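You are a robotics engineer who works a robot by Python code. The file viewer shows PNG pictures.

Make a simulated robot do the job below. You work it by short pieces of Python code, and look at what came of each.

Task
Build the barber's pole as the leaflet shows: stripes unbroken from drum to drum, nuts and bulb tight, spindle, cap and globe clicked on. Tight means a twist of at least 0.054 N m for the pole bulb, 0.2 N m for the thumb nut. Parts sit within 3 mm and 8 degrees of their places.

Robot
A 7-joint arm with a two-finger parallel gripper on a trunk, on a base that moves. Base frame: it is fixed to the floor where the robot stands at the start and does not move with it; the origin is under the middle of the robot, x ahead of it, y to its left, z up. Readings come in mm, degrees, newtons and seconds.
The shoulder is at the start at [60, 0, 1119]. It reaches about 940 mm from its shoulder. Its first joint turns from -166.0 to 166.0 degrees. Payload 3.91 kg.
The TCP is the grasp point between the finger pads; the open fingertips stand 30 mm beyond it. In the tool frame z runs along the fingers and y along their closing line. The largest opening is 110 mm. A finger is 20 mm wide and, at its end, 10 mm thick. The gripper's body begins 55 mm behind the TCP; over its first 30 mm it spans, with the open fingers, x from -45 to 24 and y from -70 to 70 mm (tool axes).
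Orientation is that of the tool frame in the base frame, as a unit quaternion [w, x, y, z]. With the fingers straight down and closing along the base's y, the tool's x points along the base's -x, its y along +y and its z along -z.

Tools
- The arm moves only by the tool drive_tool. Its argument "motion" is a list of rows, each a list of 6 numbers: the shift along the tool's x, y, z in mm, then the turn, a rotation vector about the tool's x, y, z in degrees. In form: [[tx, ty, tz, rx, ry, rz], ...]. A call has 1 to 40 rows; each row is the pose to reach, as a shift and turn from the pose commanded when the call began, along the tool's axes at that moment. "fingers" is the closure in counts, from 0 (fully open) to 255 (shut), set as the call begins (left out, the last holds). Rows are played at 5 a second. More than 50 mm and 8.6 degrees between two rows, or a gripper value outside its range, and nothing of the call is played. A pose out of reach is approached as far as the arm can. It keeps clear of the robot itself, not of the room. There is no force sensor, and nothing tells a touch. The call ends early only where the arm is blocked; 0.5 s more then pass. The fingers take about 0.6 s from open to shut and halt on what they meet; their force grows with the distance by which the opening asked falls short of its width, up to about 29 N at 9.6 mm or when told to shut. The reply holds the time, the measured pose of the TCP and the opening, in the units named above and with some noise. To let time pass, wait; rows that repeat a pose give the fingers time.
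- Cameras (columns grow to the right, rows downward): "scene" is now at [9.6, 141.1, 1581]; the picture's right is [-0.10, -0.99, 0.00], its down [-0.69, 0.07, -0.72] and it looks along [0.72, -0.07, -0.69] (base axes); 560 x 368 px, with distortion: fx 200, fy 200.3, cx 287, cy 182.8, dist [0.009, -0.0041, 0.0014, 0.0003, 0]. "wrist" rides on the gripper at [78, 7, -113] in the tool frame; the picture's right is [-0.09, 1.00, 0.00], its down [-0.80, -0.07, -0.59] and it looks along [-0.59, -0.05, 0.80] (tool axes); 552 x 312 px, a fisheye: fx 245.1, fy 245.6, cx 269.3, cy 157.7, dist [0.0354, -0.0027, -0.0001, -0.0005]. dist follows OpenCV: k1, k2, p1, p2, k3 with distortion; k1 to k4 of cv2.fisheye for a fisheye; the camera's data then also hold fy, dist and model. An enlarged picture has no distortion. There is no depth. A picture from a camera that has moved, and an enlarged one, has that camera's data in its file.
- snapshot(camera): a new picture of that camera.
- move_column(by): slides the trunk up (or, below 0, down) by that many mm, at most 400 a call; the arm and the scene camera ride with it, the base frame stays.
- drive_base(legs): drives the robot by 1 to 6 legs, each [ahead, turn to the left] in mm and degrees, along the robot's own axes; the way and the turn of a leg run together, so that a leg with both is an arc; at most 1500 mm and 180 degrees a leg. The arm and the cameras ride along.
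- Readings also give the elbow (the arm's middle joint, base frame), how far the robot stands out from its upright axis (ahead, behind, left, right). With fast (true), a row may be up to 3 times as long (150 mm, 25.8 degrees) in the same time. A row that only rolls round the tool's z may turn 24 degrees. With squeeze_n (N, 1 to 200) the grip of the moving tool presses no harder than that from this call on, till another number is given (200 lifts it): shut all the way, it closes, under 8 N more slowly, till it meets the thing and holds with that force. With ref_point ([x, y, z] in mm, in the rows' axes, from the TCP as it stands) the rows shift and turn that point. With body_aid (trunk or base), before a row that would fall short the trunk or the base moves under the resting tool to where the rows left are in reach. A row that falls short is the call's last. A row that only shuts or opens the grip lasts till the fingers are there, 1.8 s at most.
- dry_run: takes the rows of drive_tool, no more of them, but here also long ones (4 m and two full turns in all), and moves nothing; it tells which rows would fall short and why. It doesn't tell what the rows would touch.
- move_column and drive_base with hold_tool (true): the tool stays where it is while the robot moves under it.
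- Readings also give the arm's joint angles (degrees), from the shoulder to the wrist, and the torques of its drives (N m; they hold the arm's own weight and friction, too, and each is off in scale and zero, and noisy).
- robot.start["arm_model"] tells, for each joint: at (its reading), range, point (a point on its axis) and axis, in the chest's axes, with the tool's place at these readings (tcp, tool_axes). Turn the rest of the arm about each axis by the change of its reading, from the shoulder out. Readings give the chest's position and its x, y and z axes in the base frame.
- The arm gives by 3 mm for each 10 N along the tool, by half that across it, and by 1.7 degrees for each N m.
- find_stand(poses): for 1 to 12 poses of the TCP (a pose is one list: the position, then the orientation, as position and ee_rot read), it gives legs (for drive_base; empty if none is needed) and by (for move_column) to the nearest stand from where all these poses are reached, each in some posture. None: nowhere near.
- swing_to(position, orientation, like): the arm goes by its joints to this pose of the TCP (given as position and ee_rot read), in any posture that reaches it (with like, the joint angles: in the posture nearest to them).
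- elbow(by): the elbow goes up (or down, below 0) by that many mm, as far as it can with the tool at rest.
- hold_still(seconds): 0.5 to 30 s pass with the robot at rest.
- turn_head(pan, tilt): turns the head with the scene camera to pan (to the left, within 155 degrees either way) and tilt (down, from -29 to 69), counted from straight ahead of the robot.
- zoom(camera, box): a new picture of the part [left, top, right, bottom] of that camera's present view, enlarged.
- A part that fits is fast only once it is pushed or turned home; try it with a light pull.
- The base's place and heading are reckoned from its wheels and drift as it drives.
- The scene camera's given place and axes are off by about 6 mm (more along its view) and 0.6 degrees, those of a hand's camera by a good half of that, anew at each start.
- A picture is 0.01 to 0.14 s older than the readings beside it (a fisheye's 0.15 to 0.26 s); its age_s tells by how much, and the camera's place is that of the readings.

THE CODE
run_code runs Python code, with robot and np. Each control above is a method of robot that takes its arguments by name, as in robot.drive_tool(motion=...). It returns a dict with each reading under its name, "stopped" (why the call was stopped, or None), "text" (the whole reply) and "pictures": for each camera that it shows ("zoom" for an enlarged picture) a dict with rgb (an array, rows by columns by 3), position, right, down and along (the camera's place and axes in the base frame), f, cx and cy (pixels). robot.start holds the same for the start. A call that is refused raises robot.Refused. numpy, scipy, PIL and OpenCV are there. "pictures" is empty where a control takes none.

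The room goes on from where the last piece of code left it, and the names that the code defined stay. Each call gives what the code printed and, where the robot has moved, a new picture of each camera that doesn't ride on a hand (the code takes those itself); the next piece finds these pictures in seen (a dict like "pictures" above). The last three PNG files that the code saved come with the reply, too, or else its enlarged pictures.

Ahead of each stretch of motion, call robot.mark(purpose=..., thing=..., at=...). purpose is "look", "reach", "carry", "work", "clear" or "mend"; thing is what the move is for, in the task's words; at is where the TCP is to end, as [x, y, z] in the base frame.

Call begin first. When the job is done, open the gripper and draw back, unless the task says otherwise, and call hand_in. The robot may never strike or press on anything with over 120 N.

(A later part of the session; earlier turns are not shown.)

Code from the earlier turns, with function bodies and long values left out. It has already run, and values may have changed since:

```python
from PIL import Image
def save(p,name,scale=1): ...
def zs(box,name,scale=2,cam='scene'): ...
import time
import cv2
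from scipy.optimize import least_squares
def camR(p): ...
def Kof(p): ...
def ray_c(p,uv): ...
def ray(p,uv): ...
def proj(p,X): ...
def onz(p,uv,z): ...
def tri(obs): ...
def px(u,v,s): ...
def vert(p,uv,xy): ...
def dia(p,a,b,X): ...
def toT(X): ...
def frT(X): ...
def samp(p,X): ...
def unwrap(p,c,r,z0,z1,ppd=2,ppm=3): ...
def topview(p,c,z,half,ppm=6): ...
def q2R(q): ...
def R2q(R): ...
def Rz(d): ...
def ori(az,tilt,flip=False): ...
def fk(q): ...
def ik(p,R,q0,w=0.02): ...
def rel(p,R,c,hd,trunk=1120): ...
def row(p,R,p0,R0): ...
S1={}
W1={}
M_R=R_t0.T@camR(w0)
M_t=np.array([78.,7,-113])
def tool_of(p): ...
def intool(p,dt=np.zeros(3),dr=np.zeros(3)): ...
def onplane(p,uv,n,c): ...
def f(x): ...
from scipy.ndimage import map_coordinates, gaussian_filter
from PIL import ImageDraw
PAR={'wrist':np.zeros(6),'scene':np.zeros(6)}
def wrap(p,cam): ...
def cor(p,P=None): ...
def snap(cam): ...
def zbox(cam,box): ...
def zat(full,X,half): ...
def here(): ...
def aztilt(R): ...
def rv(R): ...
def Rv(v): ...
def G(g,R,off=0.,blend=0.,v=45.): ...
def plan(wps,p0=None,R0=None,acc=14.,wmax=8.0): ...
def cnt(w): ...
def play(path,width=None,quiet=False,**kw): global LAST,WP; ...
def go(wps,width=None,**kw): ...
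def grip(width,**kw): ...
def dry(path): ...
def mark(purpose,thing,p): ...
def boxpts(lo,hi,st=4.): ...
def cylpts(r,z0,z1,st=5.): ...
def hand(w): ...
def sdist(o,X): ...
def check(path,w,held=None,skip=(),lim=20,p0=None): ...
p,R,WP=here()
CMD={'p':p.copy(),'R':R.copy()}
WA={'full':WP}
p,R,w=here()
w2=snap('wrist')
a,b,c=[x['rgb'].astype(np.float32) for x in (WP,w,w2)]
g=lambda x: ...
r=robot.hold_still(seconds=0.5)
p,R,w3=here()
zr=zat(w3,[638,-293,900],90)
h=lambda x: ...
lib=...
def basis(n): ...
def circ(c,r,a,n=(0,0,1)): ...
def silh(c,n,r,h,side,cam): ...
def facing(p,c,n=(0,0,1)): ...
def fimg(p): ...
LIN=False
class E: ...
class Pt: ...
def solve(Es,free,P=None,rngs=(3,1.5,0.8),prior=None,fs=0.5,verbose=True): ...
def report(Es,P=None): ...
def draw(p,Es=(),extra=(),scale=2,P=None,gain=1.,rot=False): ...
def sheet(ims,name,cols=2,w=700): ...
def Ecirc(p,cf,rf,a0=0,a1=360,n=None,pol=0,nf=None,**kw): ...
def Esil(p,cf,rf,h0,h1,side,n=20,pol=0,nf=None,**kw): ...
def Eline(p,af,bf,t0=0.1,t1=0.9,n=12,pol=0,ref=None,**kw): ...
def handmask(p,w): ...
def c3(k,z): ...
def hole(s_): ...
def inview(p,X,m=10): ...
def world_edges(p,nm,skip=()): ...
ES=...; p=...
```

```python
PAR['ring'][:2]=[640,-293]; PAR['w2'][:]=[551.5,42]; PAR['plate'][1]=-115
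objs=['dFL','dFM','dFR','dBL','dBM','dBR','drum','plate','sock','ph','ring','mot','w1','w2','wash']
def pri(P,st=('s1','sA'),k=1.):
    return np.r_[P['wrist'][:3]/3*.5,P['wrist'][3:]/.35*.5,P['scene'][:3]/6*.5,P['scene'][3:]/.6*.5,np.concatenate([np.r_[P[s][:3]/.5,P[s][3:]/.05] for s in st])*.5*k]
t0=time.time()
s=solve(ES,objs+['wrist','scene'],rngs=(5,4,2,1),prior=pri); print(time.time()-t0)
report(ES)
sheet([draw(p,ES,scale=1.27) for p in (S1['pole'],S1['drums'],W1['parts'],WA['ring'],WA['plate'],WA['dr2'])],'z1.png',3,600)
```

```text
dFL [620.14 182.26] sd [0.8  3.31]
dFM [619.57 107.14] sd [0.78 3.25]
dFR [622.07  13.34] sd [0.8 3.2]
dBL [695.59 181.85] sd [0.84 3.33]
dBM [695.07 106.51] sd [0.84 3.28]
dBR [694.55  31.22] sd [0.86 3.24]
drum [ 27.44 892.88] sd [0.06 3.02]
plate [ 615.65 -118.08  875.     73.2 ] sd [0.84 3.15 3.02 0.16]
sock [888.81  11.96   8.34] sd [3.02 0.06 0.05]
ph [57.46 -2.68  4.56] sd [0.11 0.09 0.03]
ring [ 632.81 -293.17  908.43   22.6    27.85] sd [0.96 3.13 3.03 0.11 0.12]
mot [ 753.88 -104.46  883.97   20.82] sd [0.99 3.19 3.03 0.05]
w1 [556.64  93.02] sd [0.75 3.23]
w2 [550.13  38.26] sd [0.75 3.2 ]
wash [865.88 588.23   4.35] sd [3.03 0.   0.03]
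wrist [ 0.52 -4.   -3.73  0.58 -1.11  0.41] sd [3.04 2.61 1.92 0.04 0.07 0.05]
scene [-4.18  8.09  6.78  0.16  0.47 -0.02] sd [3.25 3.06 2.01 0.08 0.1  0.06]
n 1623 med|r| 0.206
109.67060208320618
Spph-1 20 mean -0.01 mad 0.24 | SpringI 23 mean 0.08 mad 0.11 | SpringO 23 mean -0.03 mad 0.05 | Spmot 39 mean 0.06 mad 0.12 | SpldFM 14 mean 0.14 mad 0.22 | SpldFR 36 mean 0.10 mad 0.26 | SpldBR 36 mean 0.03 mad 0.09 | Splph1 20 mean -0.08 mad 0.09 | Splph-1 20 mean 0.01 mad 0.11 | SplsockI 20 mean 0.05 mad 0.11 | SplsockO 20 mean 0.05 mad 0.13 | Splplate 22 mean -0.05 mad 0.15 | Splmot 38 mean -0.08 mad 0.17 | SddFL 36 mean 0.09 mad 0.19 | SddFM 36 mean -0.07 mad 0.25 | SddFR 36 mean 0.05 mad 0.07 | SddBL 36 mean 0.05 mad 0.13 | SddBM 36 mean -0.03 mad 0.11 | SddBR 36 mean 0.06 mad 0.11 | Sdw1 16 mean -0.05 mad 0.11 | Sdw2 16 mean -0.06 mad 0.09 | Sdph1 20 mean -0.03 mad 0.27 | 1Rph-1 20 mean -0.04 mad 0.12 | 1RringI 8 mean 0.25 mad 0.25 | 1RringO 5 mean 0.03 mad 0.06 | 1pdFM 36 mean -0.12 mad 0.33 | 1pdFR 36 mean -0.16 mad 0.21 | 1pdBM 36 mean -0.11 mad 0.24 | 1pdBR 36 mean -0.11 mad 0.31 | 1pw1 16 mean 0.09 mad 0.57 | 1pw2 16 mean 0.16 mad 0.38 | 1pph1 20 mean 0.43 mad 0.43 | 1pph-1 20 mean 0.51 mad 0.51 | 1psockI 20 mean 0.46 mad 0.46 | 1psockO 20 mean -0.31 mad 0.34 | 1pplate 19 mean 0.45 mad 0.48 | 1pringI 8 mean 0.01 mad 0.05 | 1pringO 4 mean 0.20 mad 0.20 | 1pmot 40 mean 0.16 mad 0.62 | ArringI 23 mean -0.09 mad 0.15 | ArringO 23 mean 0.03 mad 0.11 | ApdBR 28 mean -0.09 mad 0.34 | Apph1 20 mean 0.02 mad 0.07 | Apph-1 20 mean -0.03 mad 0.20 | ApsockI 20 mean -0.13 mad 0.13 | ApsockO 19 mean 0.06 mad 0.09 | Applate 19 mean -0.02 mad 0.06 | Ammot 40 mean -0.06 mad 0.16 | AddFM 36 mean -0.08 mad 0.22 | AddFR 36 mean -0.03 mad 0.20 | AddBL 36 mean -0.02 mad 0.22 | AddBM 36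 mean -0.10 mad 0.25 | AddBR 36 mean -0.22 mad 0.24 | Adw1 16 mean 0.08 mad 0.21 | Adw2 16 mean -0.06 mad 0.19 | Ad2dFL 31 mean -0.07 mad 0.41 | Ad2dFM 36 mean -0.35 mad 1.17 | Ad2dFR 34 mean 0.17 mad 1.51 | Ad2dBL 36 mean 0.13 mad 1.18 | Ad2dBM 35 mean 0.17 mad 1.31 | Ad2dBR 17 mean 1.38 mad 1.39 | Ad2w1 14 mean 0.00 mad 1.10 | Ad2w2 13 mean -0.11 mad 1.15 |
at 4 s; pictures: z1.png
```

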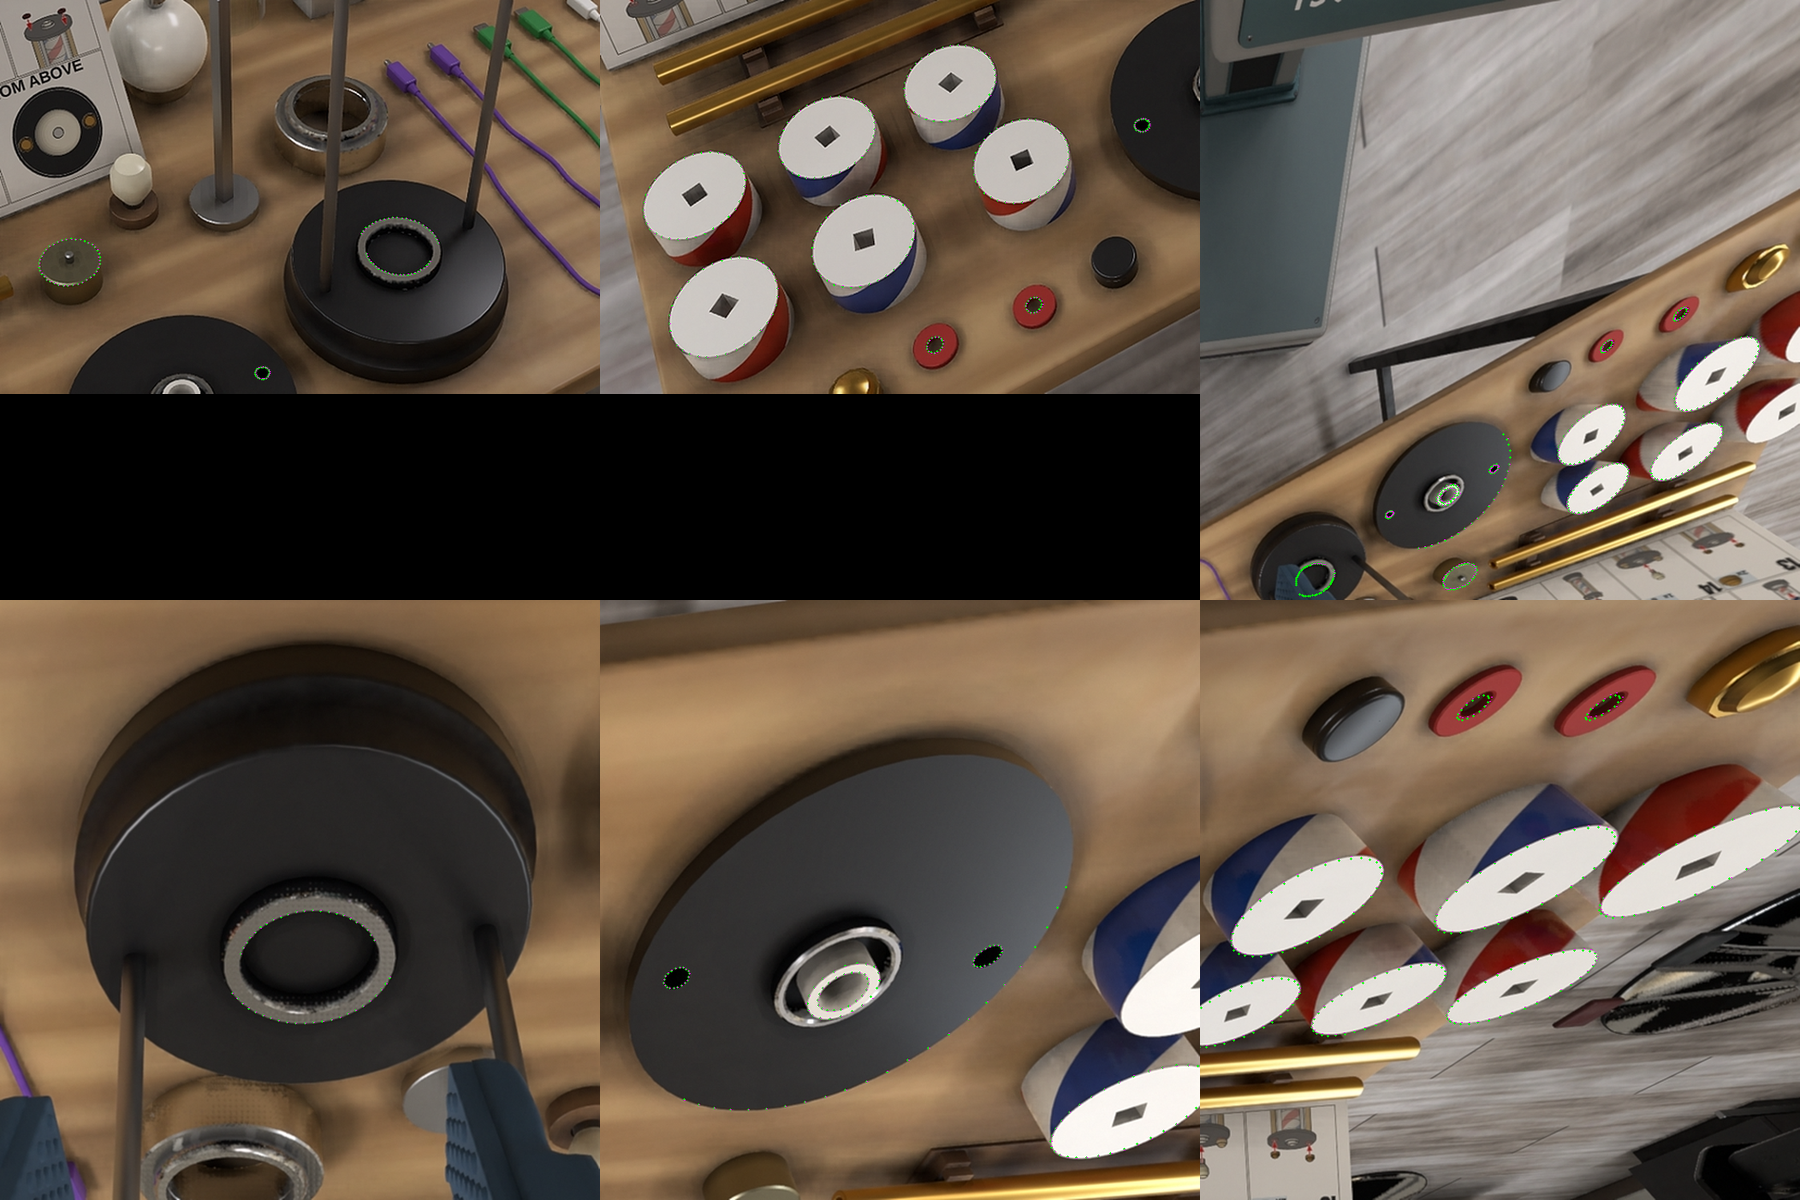

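```python
lib=r'''
def camR(p):
    if 'Rm' in p: return p['Rm']
    M=np.stack([p['right'],p['down'],p['along']],1).astype(float); u,s,vt=np.linalg.svd(M); return u@vt
def Rv(v): return cv2.Rodrigues(np.radians(np.array(v,float)))[0]
def cor(p,P=None):
    P=PAR if P is None else P
    x=P[p['cam']]; R=p['R0']@Rv(x[3:]); q=dict(p); q['position']=p['raw']['position']+p['R0']@x[:3]
    st=p.get('st')
    if st is not None and st in P:
        y=P[st]; Q=Rv(y[3:]); pv=p.get('piv')
        if pv is None: pv=p['piv']=tool_of(p)[0] if p['cam']=='wrist' else p['raw']['position']
        q['position']=pv+Q@(q['position']-pv)+y[:3]; R=Q@R
    q['right'],q['down'],q['along']=R.T; q['Rm']=R; return q
def cr(a,b): return np.array([a[1]*b[2]-a[2]*b[1],a[2]*b[0]-a[0]*b[2],a[0]*b[1]-a[1]*b[0]])
def basis(n):
    n=np.array(n,float); n=n/np.sqrt(n@n); a=cr([0,1,0],n) if abs(n[1])<0.9 else cr(n,[1,0,0]); a=a/np.sqrt(a@a); return a,cr(n,a),n
class Rec(dict):
    def __getitem__(s,k): s.used.add(k); return dict.__getitem__(s,k)
def solve(Es,free,P=None,rngs=(3,1.5,0.8),prior=None,fs=0.5,verbose=True,its=6):
    P=PAR if P is None else P
    fr=[(k,list(range(len(P[k])))) if isinstance(k,str) else (k[0],list(k[1])) for k in free]
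    for k,_ in fr: P[k]=np.array(P[k],float)
    idx=[(k,i) for k,ix in fr for i in ix]
    for rg in rngs:
        for e in Es:
            if not e.fixed and rg is not None: e.search(P,rg)
        dep=[]; Q=Rec(P)
        for e in Es: Q.used=set(); e.res(Q); dep.append(Q.used)
        for it in range(its):
            C={}
            def cq(p,C):
                if id(p) not in C: C[id(p)]=cor(p,P)
                return C[id(p)]
            rs=[e.res(P,cq(e.p,C)) for e in Es]; o=np.r_[0,np.cumsum([len(r) for r in rs])]; r0=np.concatenate(rs)
            pr=np.atleast_1d(prior(P)) if prior else np.zeros(0); J=np.zeros((len(r0)+len(pr),len(idx)))
            for j,(k,i) in enumerate(idx):
                P[k][i]+=1e-4; C2={}
                for m,e in enumerate(Es):
                    if k in dep[m] and o[m+1]>o[m]: J[o[m]:o[m+1],j]=(e.res(P,cq(e.p,C2))-rs[m])/1e-4
                if prior: J[len(r0):,j]=(np.atleast_1d(prior(P))-pr)/1e-4
                P[k][i]-=1e-4
            r=np.r_[r0,pr]; d=np.zeros(len(idx))
            for _ in range(8):
                z=((r+J@d)/fs)**2; w=1/np.sqrt(1+z) if (rg or 0)>1.2 else 1/(1+z); w[len(r0):]=1
                H=J.T@(J*w[:,None])+1e-5*np.eye(len(idx)); d=-np.linalg.solve(H,J.T@(w*r))
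            for j,(k,i) in enumerate(idx): P[k][i]+=d[j]
            if np.abs(d).max()<0.02: break
    sd=np.sqrt(np.diag(np.linalg.inv(H)))*0.5; j=0
    for k,ix in fr:
        if verbose is True or (verbose and k in verbose): print(k,P[k],'sd',sd[j:j+len(ix)])
        j+=len(ix)
    if verbose: print('n',len(r0),'med|r|',np.median(np.abs(r0)).round(3))
'''
open('lib3.py','w').write(lib); exec(lib)
for v in list(WA.values())+list(W1.values()): v.pop('piv',None)
PAR['wash'][1]=11
objs=['dFL','dFM','dFR','dBL','dBM','dBR','drum','plate','sock','ph','ring','mot','w1','w2',('wash',[0,2])]
WB={'ring':zat(w3,[638,-293,900],90),'plate':zat(w3,[615,-114,880],85),'motor':zat(w3,[760,-150,890],80),'dr':zat(w3,[620,40,890],70),'dr2':WA.pop('dr2')}
PAR['sB']=np.zeros(6)
for k,v in WB.items(): handmask(v,59.3); v['st']='sB'
for nm,k in [('Br','ring'),('Bp','plate'),('Bm','motor'),('Bd','dr')]: ES+=world_edges(WB[k],nm)
def pri(P,st={'s1':.01,'sA':.01,'sB':100}):
    return np.r_[P['wrist'][:3]/3*.5,P['wrist'][3:]/.35*.5,P['scene'][:3]/6*.5,P['scene'][3:]/.6*.5,np.concatenate([np.r_[P[s][:3]/.5,P[s][3:]/.05]*k for s,k in st.items()])*.5]
t0=time.time()
solve(ES,objs+['wrist','scene','s1','sA','sB'],rngs=(2,1),prior=pri); print(time.time()-t0)
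```

```text
dFL [619.82 187.58] sd [4.55 5.49]
dFM [620.24 111.69] sd [4.39 4.8 ]
dFR [624.18  17.03] sd [4.27 4.03]
dBL [695.77 188.18] sd [5.16 5.6 ]
dBM [696.4  112.19] sd [5.03 4.92]
dBR [696.95  36.13] sd [4.92 4.31]
drum [ 27.71 893.9 ] sd [0.31 4.72]
plate [ 619.58 -115.8   875.84   73.85] sd [4.09 3.23 4.89 0.83]
sock [889.83  12.06   8.44] sd [4.76 0.14 0.1 ]
ph [58.03 -1.82  4.6 ] sd [0.65 0.29 0.06]
ring [ 639.25 -292.18  910.09   22.81   28.04] sd [4.26 3.15 4.58 0.27 0.33]
mot [758.85 -99.98 884.83  21.01] sd [5.38 3.64 4.81 0.24]
w1 [556.91  96.48] sd [3.9  4.58]
w2 [551.17  41.13] sd [3.76 4.11]
wash [866.6   11.     4.42] sd [4.98 0.05]
wrist [-0.54  0.5  -0.16  0.21 -0.26 -0.15] sd [2.81 2.75 2.84 0.03 0.25 0.14]
scene [-1.82  2.37  0.46  0.08 -0.08 -0.64] sd [3.63 2.88 5.66 0.06 0.21 0.2 ]
s1 [-2.77  0.13  3.07 -0.18 -0.03 -0.1 ] sd [1.81 1.42 1.94 0.12 0.07 0.04]
sA [-0.92 -1.38  0.67  0.1   0.48 -0.13] sd [0.14 0.08 0.13 0.01 0.02 0.01]
sB [ 0. -0.  0. -0.  0. -0.] sd [0. 0. 0. 0. 0. 0.]
n 2042 med|r| 0.143
2.3463947772979736
at 4 s; pictures: 109_zoom.png, 110_zoom.png, 111_zoom.png
```

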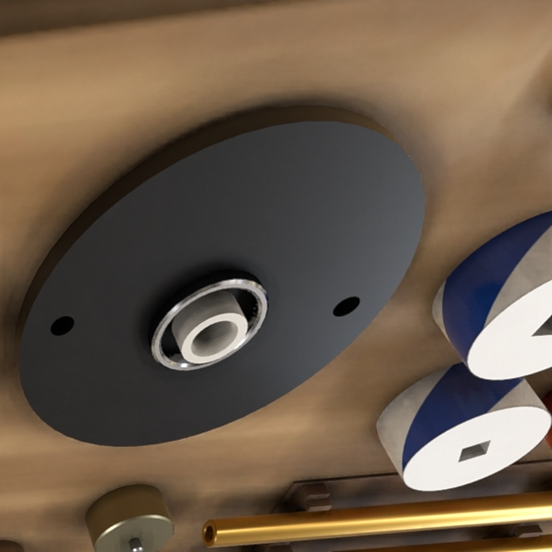

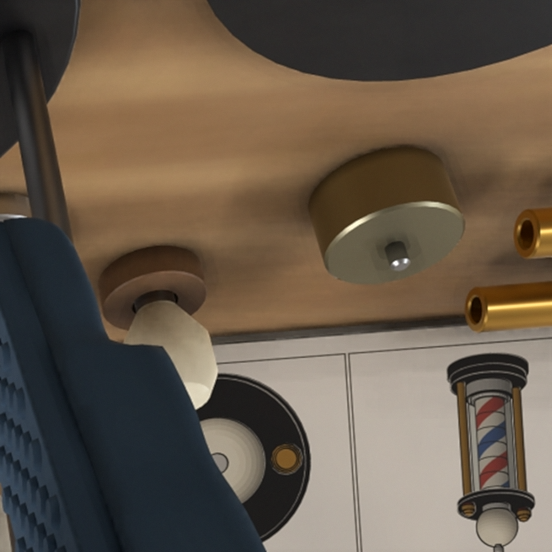

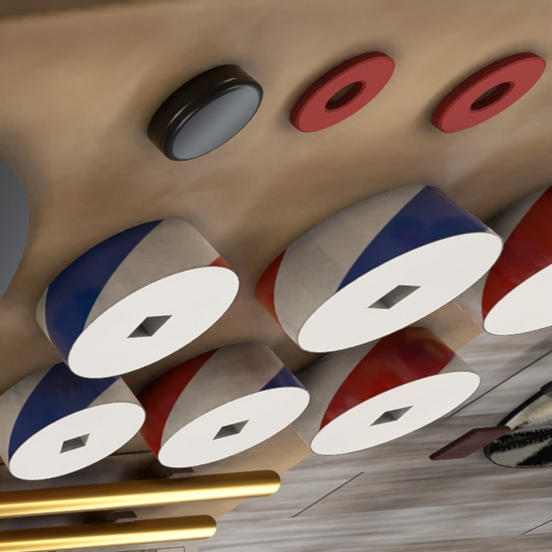

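```python
sf=snap('scene')
S2={'pole':zbox('scene',[245,165,338,226]),'back':zbox('scene',[245,120,338,181]),'plate':zbox('scene',[215,195,308,256]),'drums':zbox('scene',[176,215,269,276]),'small':zbox('scene',[180,240,273,301])}
ES=[e for e in ES if e.name[0]=='B' or e.name.startswith('Ad2')]
for nm,k in [('Sp','pole'),('Spl','plate'),('Sd','drums'),('Ss','small')]: ES+=world_edges(S2[k],nm)
ST={}
def settle(name=None,quiet=False):
    global WP,LAST
    LAST=r=robot.hold_still(seconds=0.5); p,R,WP=here()
    if not quiet: print('settled tcp',p,'azt',aztilt(R),'err',p-CMD['p'],rv(R@CMD['R'].T),'read-cam',toT(r['position'])-p,'grip',r['grip_width'])
    if name: ST[name]=dict(p=p,R=R,read=toT(r['position']),cmd=CMD['p'].copy(),w=r['grip_width'],full=WP); PAR[name]=np.zeros(6)
    return p,R
def zw(X,half,st=None):
    z=zat(WP,X,half)
    if z is None: return None
    handmask(z,LAST['grip_width'])
    if st: z['st']=st
    return z
ST['sB']=dict(p=tool_of(w3)[0],R=tool_of(w3)[1],read=np.array([509.13,-299.33,1085.7]),cmd=CMD['p'].copy(),w=59.3,full=w3)
WB['fing']=zat(w3,tool_of(w3)[0],55)
Rm_=ori(-15,42); gm=np.array([756,-101,882.])
wpre=G(gm,Rm_,22+70)
path=plan([G([545,-150,1030],ori(-8,35),0,blend=80),wpre]); check(path,60); print(dry(path))
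mark('reach','motor',wpre)
play(path,52); settle('sC')
WC={'motor':zw([756,-101,880],60,'sC'),'plate':zw([615,-114,880],85,'sC'),'dr':zw([690,60,890],70,'sC'),'fing':zw(CMD['p'],55,'sC'),'sp':zw([780,-210,890],80,'sC')}
save(WP,'w.png',2); save(WC['motor'],'z1.png',2)
```

```text
rows 11 clear: 
every row is in reach
t 7.4 rows 11 tcp [695.26 -86.73 951.29] azt [-15.04  41.82   0.17] err [-1.28 -1.66  0.92] [ 0.21  0.12 -0.04] grip 52.2 
   q [-62.3, 39.5, -39.5, 128.2, 164.9, 20.2, -135.1] tau [-0.82, -16.79, -2.94, -4.68, 0.22, 0.56, 0.0] trunk 46.0
settled tcp [695.96 -85.9  951.64] azt [-15.05  41.8    0.09] err [-0.58 -0.83  1.27] [ 0.14  0.17 -0.05] read-cam [ 0.19  1.01 -1.24] grip 52.2
at 8 s; pictures: scene, w.png, z1.png
```

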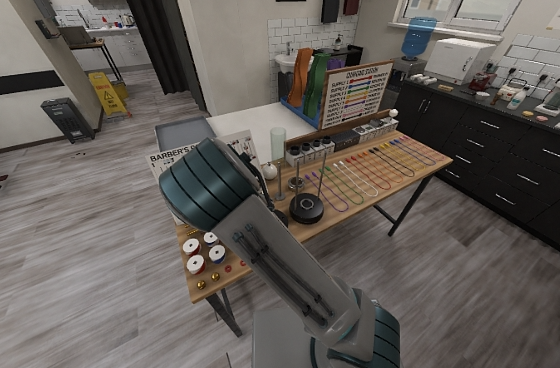

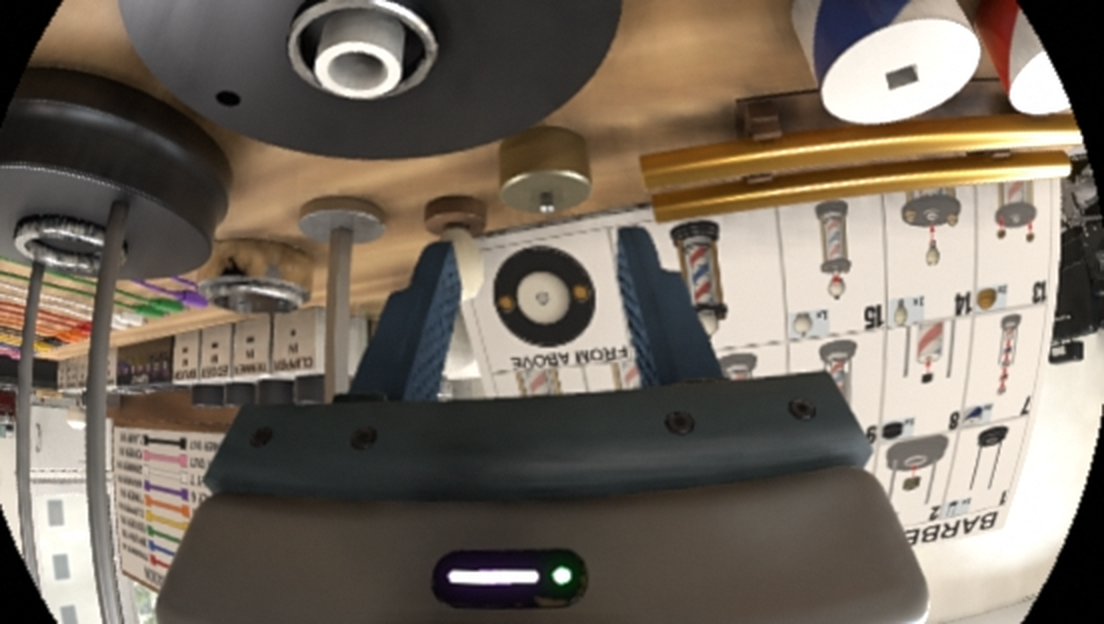

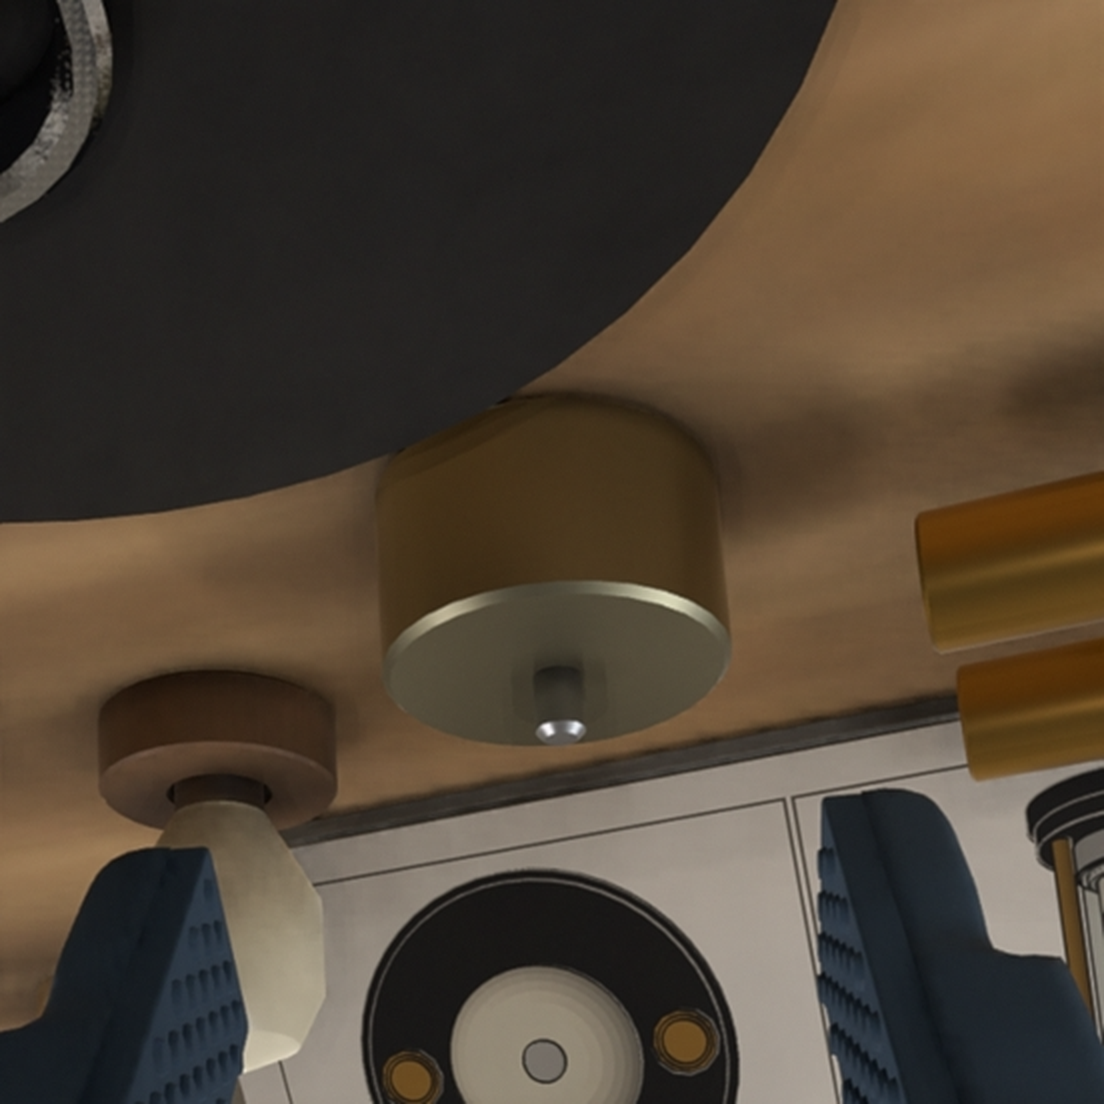

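```python
PAR['mot2']=np.array([861.,21.]); PAR['pin']=np.array([893.,3.])
def motor_edges(p,nm,c=lambda P:P['mot'],nf=None):
    f_=facing(p,c(PAR)); Es=[]
    Es.append(Ecirc(p,lambda P:c(P)[:3],lambda P:P['mot'][3],f_+110,f_+250,n=24,name=nm+'motFar'))
    for s_ in (1,-1): Es.append(Esil(p,lambda P:c(P)[:3],lambda P:P['mot2'][1],-18,-3,s_,n=12,name=nm+'motS'))
    return Es
ES=[e for e in ES if not e.name.endswith('mot')]
for nm,p in [('Sp',S2['pole']),('Spl',S2['plate']),('Bm',WB['motor']),('Cm',WC['motor'])]: ES+=motor_edges(p,nm)
for nm,k in [('Cm','motor'),('Cp','plate'),('Cd','dr')]: ES+=world_edges(WC[k],nm,skip=('mot','ring'))
def pri(P):
    return np.r_[P['wrist'][:3]/3*.5,P['wrist'][3:]/.35*.5,P['scene'][:3]/6*.5,P['scene'][3:]/.6*.5,np.concatenate([np.r_[P[s][:3]/.15,P[s][3:]/.02] for s in ST])*.5]
solve(ES,objs+[('mot2',[1]),'wrist','scene']+list(ST),rngs=(5,4,3,2,1,0.7),prior=pri); report([e for e in ES if e.name[0]=='C'])
sheet([draw(p,ES,scale=1.27) for p in (WC['motor'],WC['plate'],WC['dr'],WB['motor'])],'z1.png',2,700)
```

```text
dFL [617.96 187.04] sd [1.45 2.63]
dFM [618.   110.88] sd [1.42 2.53]
dFR [621.46  16.07] sd [1.38 2.41]
dBL [694.06 187.23] sd [1.38 2.59]
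dBM [694.3  111.06] sd [1.33 2.49]
dBR [694.48  34.78] sd [1.29 2.39]
drum [ 27.74 894.12] sd [0.07 2.54]
plate [ 616.15 -117.1   876.04   73.98] sd [1.39 2.28 2.57 0.19]
sock [890.05  12.05   8.46] sd [2.55 0.05 0.05]
ph [58.15 -2.13  4.62] sd [0.14 0.1  0.03]
ring [ 634.65 -293.78  910.74   22.81   28.07] sd [1.4  2.14 2.54 0.11 0.13]
mot [ 755.71 -101.93  885.88   20.27] sd [1.16 2.23 2.57 0.13]
w1 [554.53  96.1 ] sd [1.52 2.55]
w2 [548.51  40.62] sd [1.52 2.49]
wash [866.65  11.     4.46] sd [2.58 0.02]
mot2 [861.    20.86] sd [0.05]
wrist [-1.57 -1.22 -4.35  0.21 -0.47  0.01] sd [2.28 2.45 1.57 0.03 0.08 0.05]
scene [-1.83  2.67 -3.41  0.02  0.18 -0.46] sd [2.26 2.23 2.65 0.06 0.07 0.07]
sB [ 0.01  0.07  0.11 -0.02 -0.01 -0.01] sd [0.15 0.15 0.14 0.02 0.02 0.02]
sC [-0.01 -0.07 -0.11  0.02  0.01  0.01] sd [0.15 0.15 0.14 0.02 0.02 0.02]
n 1530 med|r| 0.133
CmmotFar 24 mean -0.09 mad 0.11 | CmmotS 12 mean 0.01 mad 0.25 | CmmotS 12 mean 0.04 mad 0.40 | CpsockI 1 mean -0.53 mad 0.53 | CpsockO 1 mean 0.76 mad 0.76 | CddFR 22 mean 0.12 mad 0.12 | CddBM 20 mean 0.04 mad 0.11 | CddBR 35 mean -0.07 mad 0.16 |
at 8 s; pictures: z1.png
```

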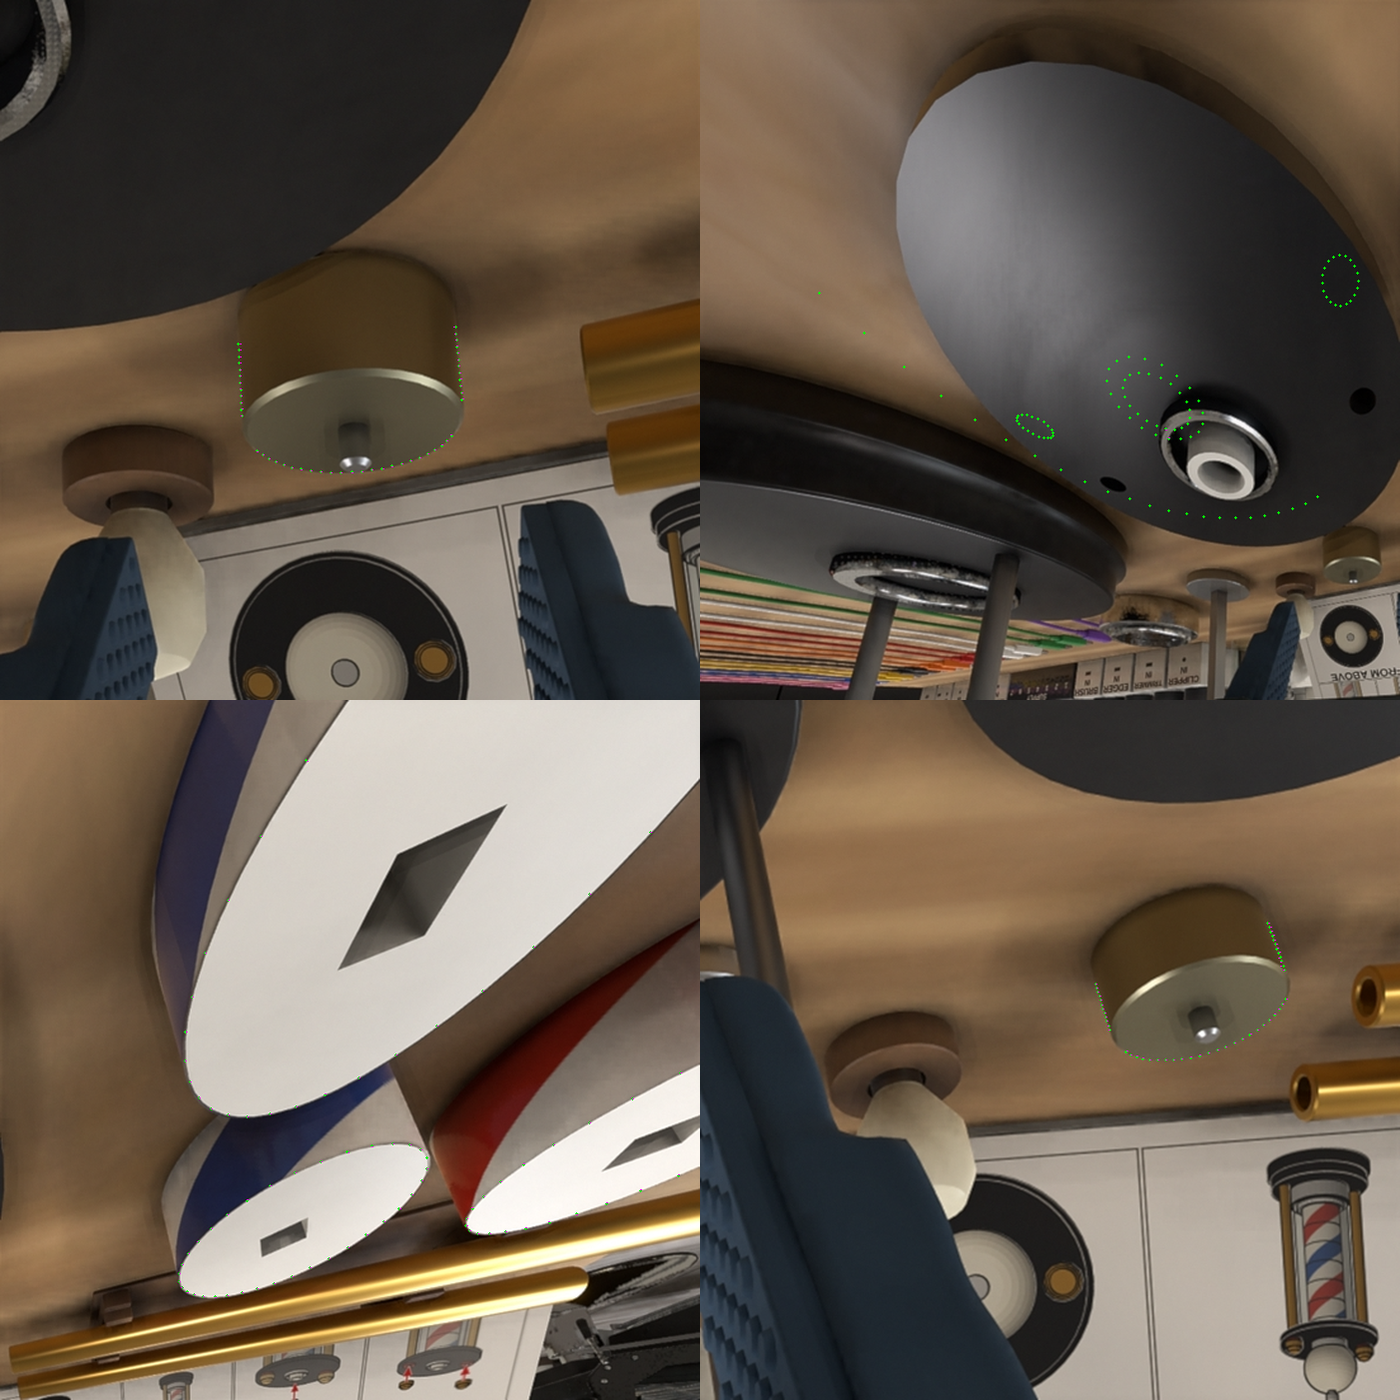

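```python
q=cor(WC['plate']); k=552/700
print('holes',onz(q,px(412*k,484*k,1),876),onz(q,px(662*k,401*k,1),876),'sock',onz(q,[520*k,472*k],890))
print('model',hole(1)(PAR),hole(-1)(PAR))
wf=cor(snap('wrist')); print('full',onz(wf,px(229,98,2),876),onz(wf,px(358,70,2),890), wf['position'])
sz=zbox('scene',[200,165,320,260]); 
sheet([draw(sz,extra=[circ(PAR['plate'][:3],74,np.arange(0,360,5))],scale=2),draw(WP,extra=[circ(PAR['plate'][:3],74,np.arange(0,360,5))],scale=2)],'z1.png',1,1120)
print(LAST['text'])
```

```text
holes [ 642.82 -179.02  876.  ] [649.46 -62.4  876.  ] sock [ 643.92 -119.02  890.  ]
model [np.float64(618.3081674298163), np.float64(-58.98895733677191), np.float64(876.0397166851533)] [np.float64(613.9897528405787), np.float64(-175.20665915441282), np.float64(876.0397166851533)]
full [ 642.96 -178.2   876.  ] [ 645.89 -120.15  890.  ] [564.1  -44.55 983.5 ]
t: 7.9
position: [669.4, 209.1, 950.4]
ee_rot: [0.356, -0.075, 0.931, 0.03]
grip_width: 52.2
joint angles: [-62.5, 39.5, -39.5, 128.3, 165.0, 20.3, -135.1]
joint torques: [-0.51, -16.32, -2.89, -4.4, 0.19, 0.47, 0.02]
elbow: [342.2, 224.2, 1395.7]
trunk travel left (down, up): [-564.0, 46.0]
robot x, y, heading: [137.1, -3.2, -0.1]
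stands out: [566.0, 250.0, 299.0, 258.0]
chest position: [137.2, 0.6, 1119.2]
chest axes: [[1.0, -0.0024, 0.0], [0.0024, 1.0, -0.0002], [0.0, 0.0002, 1.0]]
head pan, tilt: [-5.9, 43.8]
at 8 s; pictures: z1.png
```

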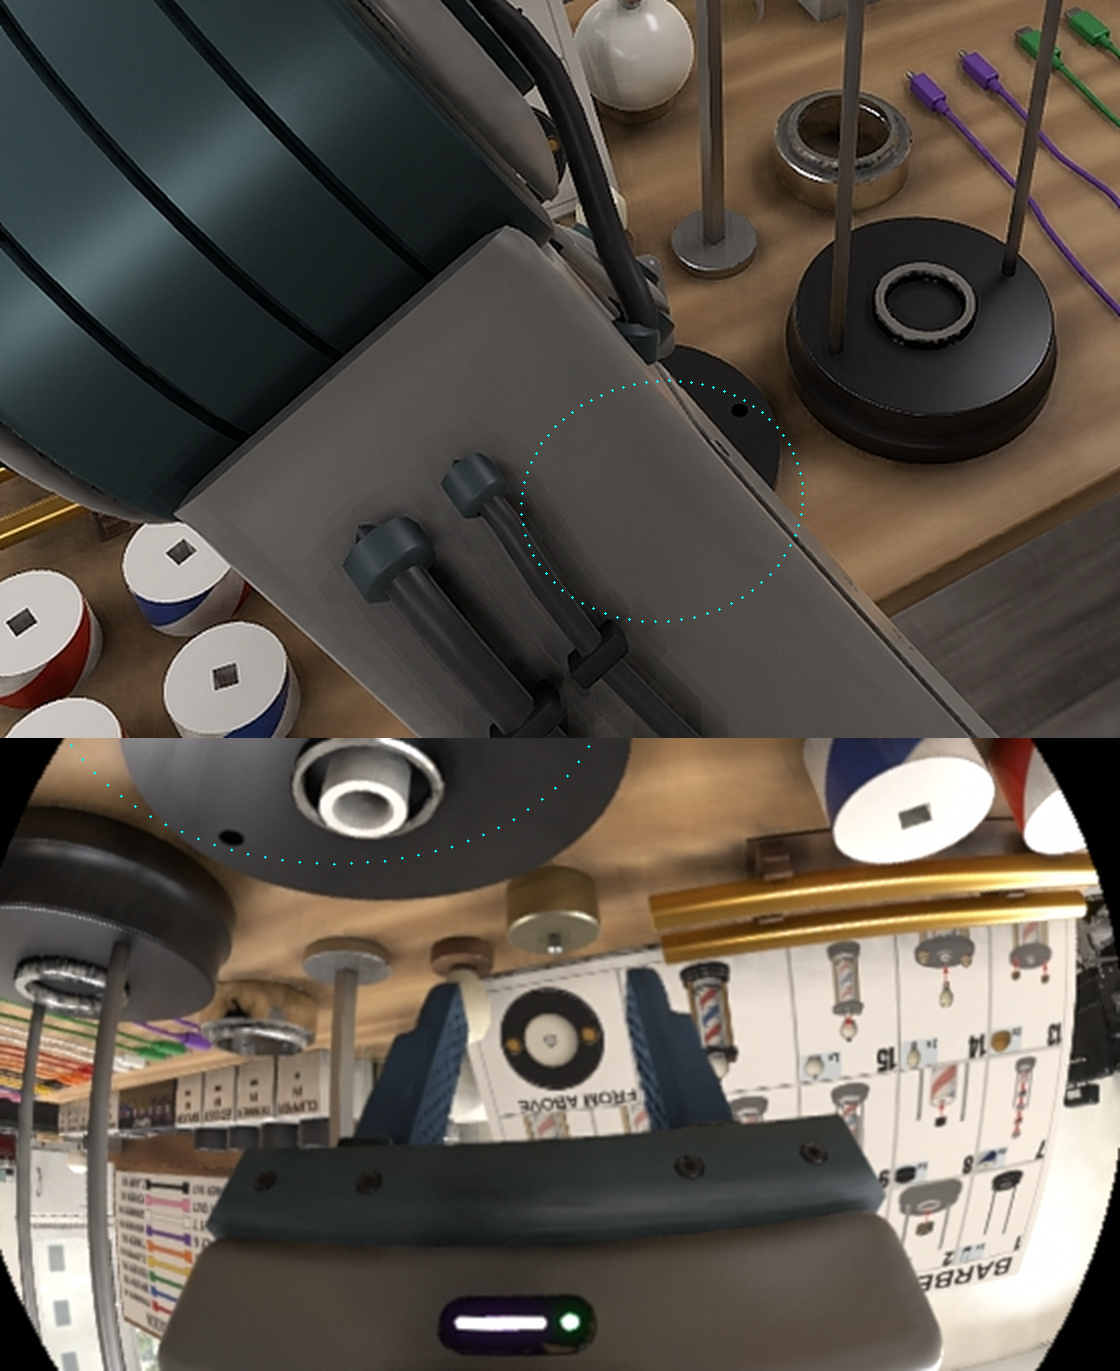

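```python
ES=[e for e in ES if not e.name.startswith('Cp')]
PAR['fing']=np.array([10.,30.,0.,0.])  # half width, tip z, y inset, taper
def tw(p,X):
    tp,tR=p.get('_tool') or p.setdefault('_tool',tool_of(p)); return np.array(X,float)@tR.T+tp
def fing_edges(p,w,nm,sides=(1,-1)):
    p=dict(p); p.pop('mask',None); p.pop('st',None); Es=[]
    for s_ in sides:
        y=lambda P,s_=s_:s_*(w/2+P['fing'][2])
        Es.append(Eline(p,lambda P,y=y:tw(p,[-P['fing'][0],y(P),-5]),lambda P,y=y:tw(p,[-P['fing'][0],y(P),26]),0,1,n=20,name=nm+'far'))
        Es.append(Eline(p,lambda P,y=y:tw(p,[-7,y(P),P['fing'][1]]),lambda P,y=y:tw(p,[7,y(P),P['fing'][1]]),0,1,n=12,name=nm+'tip'))
        Es.append(Eline(p,lambda P,s_=s_:tw(p,[P['fing'][0],s_*(w/2+1),P['fing'][1]]),lambda P,s_=s_:tw(p,[P['fing'][0],s_*(w/2+3.2),P['fing'][1]]),0,1,n=5,name=nm+'end'))
    return Es
FE=fing_edges(W1['fL'],110,'L',(-1,))+fing_edges(W1['fR'],110,'R',(1,))+fing_edges(WB['fing'],59.3,'B')+fing_edges(WC['fing'],52.2,'C')
pics=[FE[0].p,FE[3].p,FE[6].p,FE[12].p]
sheet([draw(p,FE,scale=1.5,gain=1.6) for p in pics],'z1.png',2,828)
```

```text
at 8 s; pictures: z1.png
```

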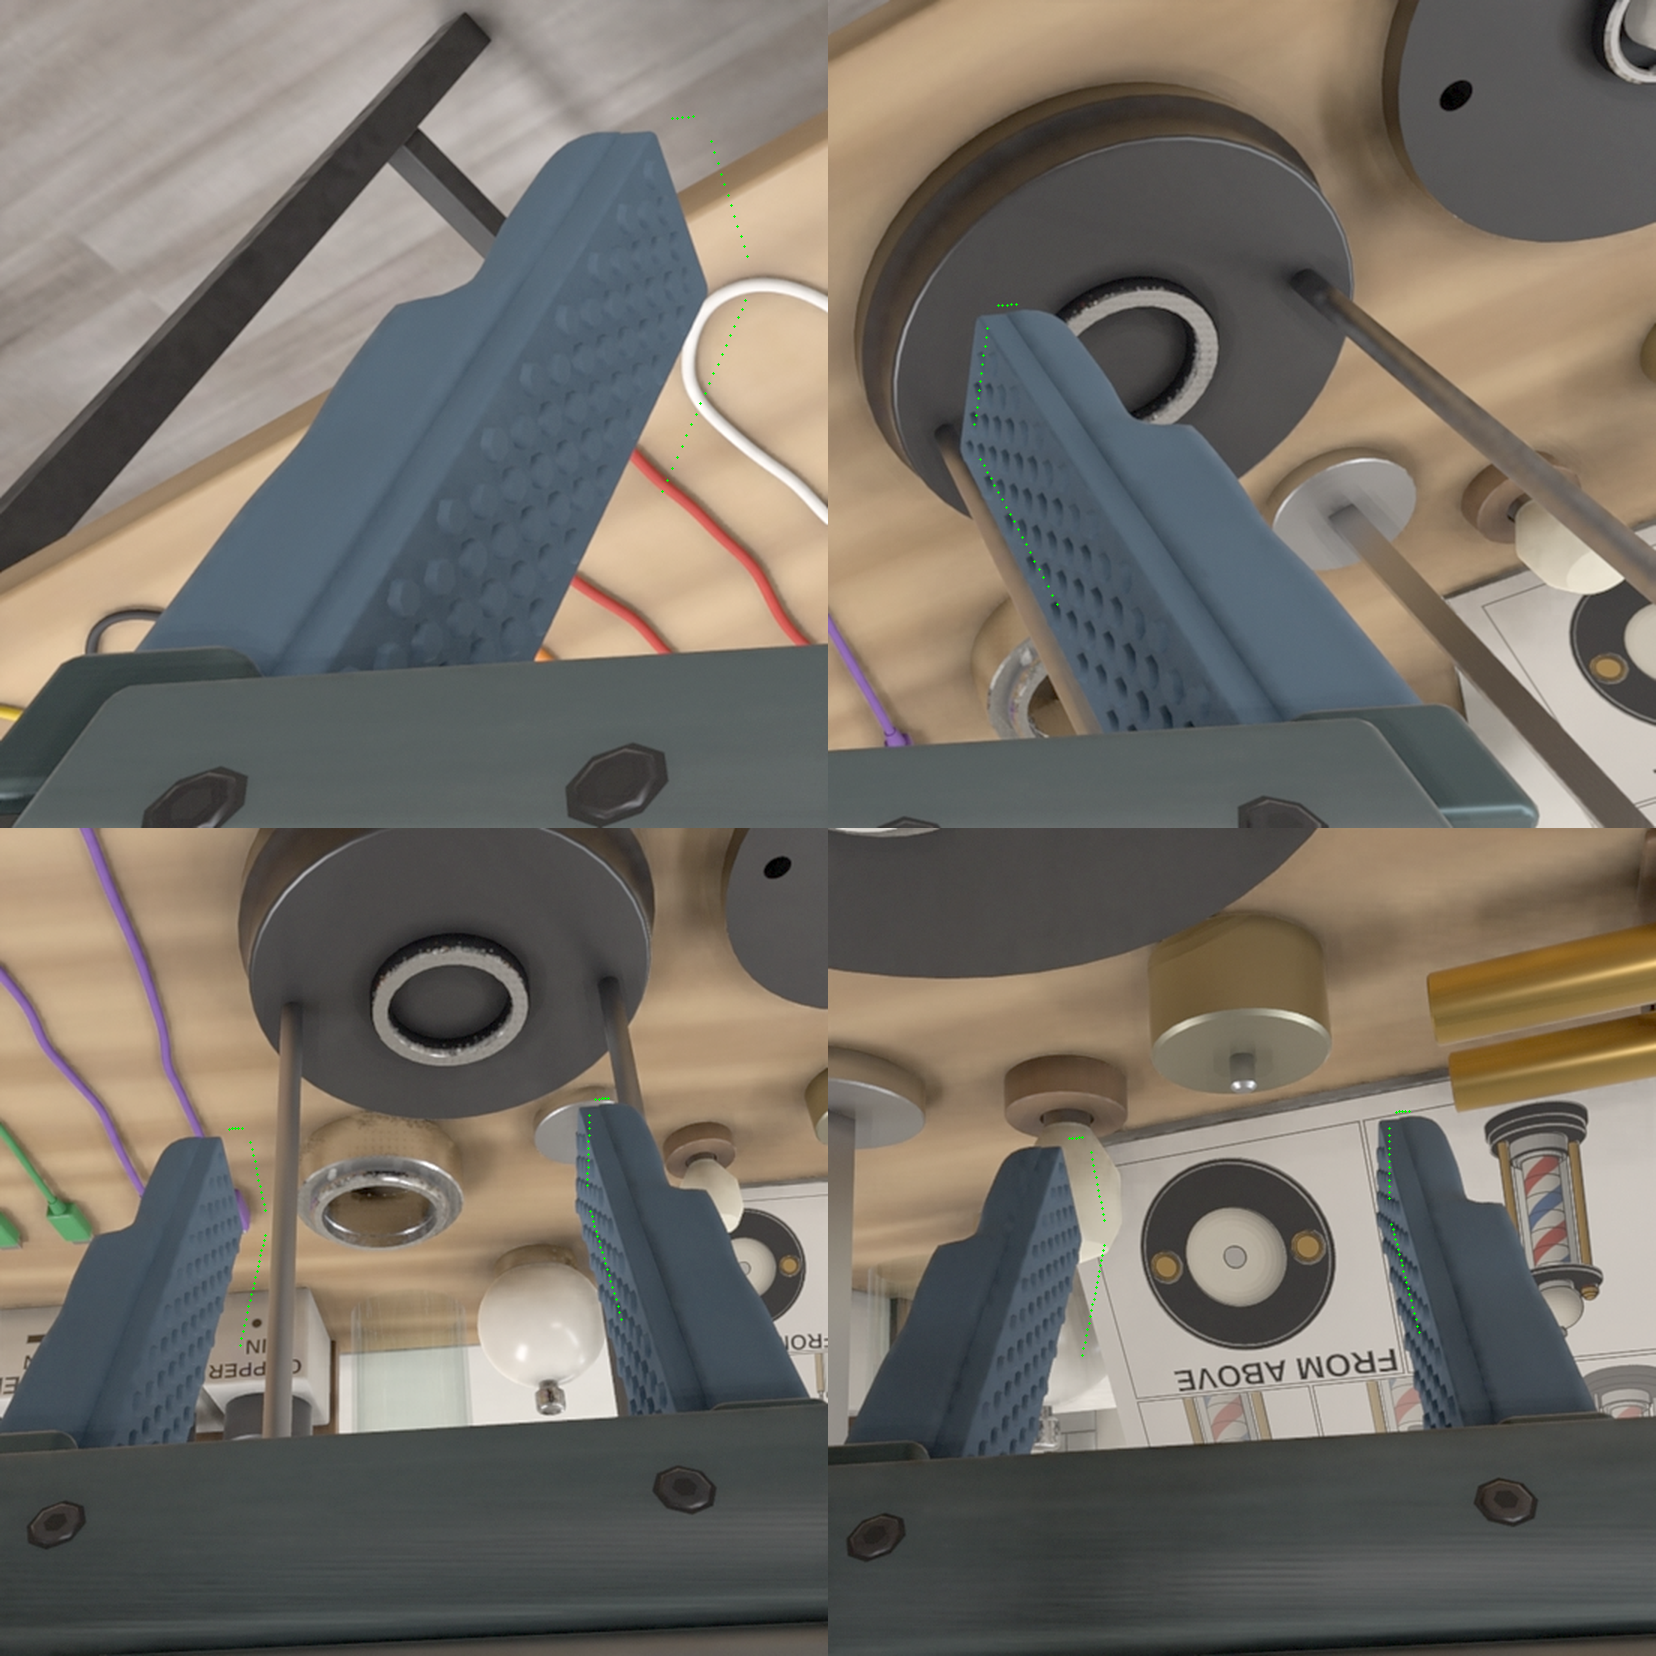

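```python
PAR['fn']=np.array([10,0.,29.5]); PAR['ff']=np.array([-10,0.,29.5]); PAR['fk']=np.array([10,13.,0])
def fp(p,k,w,s_,uv): return Pt(p,lambda P:tw(p,[P[k][0],s_*(w/2+P[k][1]),P[k][2]]),px(*uv,1.5),w=0.7,name='F'+k)
FP=[fp(pics[0],'fn',110,-1,(655,132)),fp(pics[0],'ff',110,-1,(708,293)),fp(pics[0],'fk',110,-1,(395,305)),
    fp(pics[1],'fn',110,1,(150,316)),fp(pics[1],'ff',110,1,(132,447)),fp(pics[1],'fk',110,1,(364,426)),
    fp(pics[2],'fn',59.3,-1,(219,309)),fp(pics[2],'fn',59.3,1,(581,279)),fp(pics[2],'fk',59.3,-1,(95,409)),fp(pics[2],'fk',59.3,1,(706,362)),
    fp(pics[3],'fn',52.2,-1,(235,318)),fp(pics[3],'fn',52.2,1,(552,292)),fp(pics[3],'fk',52.2,-1,(112,419)),fp(pics[3],'fk',52.2,1,(674,376))]
def pri2(P):
    return np.r_[pri(P),(P['fn'][0]+P['ff'][0])/.2,(P['fn'][0]-9.7)/1.,(P['fn'][1]-P['ff'][1])/.1,(P['fn'][2]-P['ff'][2])/.2,(P['fn'][2]-29.7)/1.,(P['fk'][0]-10)/2]
objs=['dFL','dFM','dFR','dBL','dBM','dBR','drum','plate','sock','ph','ring','mot','w1','w2',('wash',[0,2]),('mot2',[1])]
solve(ES+FP,objs+['wrist','scene','fn','ff','fk']+list(ST),rngs=(None,2,1,0.7),prior=pri2,fs=0.7)
for e in FP: print(e.res(PAR)/e.w,end=' ')
print('\ncam in tool',M_t+M_R@PAR['wrist'][:3])
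```

```text
dFL [619.4  190.79] sd [0.69 0.39]
dFM [619.28 114.49] sd [0.65 0.33]
dFR [622.51  19.54] sd [0.6  0.26]
dBL [695.65 190.84] sd [0.69 0.4 ]
dBM [695.7  114.54] sd [0.65 0.34]
dBR [695.69  38.14] sd [0.6  0.28]
drum [ 27.78 893.49] sd [0.03 0.43]
plate [ 616.88 -113.77  875.37   74.08] sd [0.54 0.18 0.43 0.09]
sock [889.39  12.08   8.47] sd [0.43 0.05 0.04]
ph [58.22 -2.26  4.63] sd [0.06 0.06 0.03]
ring [ 635.01 -290.7   910.06   22.84   28.11] sd [0.52 0.16 0.49 0.09 0.11]
mot [756.75 -98.84 885.19  20.32] sd [0.53 0.23 0.42 0.11]
w1 [555.7   99.84] sd [0.66 0.32]
w2 [549.54  44.3 ] sd [0.63 0.28]
wash [865.95  11.     4.47] sd [0.44 0.02]
mot2 [861.    20.87] sd [0.03]
wrist [ 2.   -2.04 -4.43  0.18 -0.57  0.07] sd [0.14 0.31 0.64 0.03 0.04 0.03]
scene [-5.4   3.7  -4.82  0.01  0.23 -0.35] sd [0.87 0.9  1.   0.06 0.06 0.04]
fn [ 9.59  1.61 29.37] sd [0.1  0.19 0.46]
ff [-9.59  1.61 29.36] sd [0.1  0.19 0.47]
fk [10.84 14.68 -2.12] sd [0.33 0.22 0.68]
sB [ 0.09  0.07  0.19 -0.01 -0.01 -0.01] sd [0.14 0.14 0.13 0.02 0.02 0.02]
sC [-0.09 -0.07 -0.19  0.01  0.01  0.01] sd [0.14 0.14 0.13 0.02 0.02 0.02]
n 1558 med|r| 0.132
[ 0.09 -0.06] [ 0.39 -3.17] [0.16 1.49] [ 0.01 -0.04] [1.26 0.27] [-0.3  -0.04] [ 0.51 -0.19] [-0.32  0.01] [-0.36 -0.16] [-0.06  0.12] [-2.03  0.24] [ 0.44 -0.04] [-1.46 -0.3 ] [-0.07 -0.29] 
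cam in tool [  82.08    9.36 -115.35]
at 8 s; pictures: none, as the robot has not moved
```

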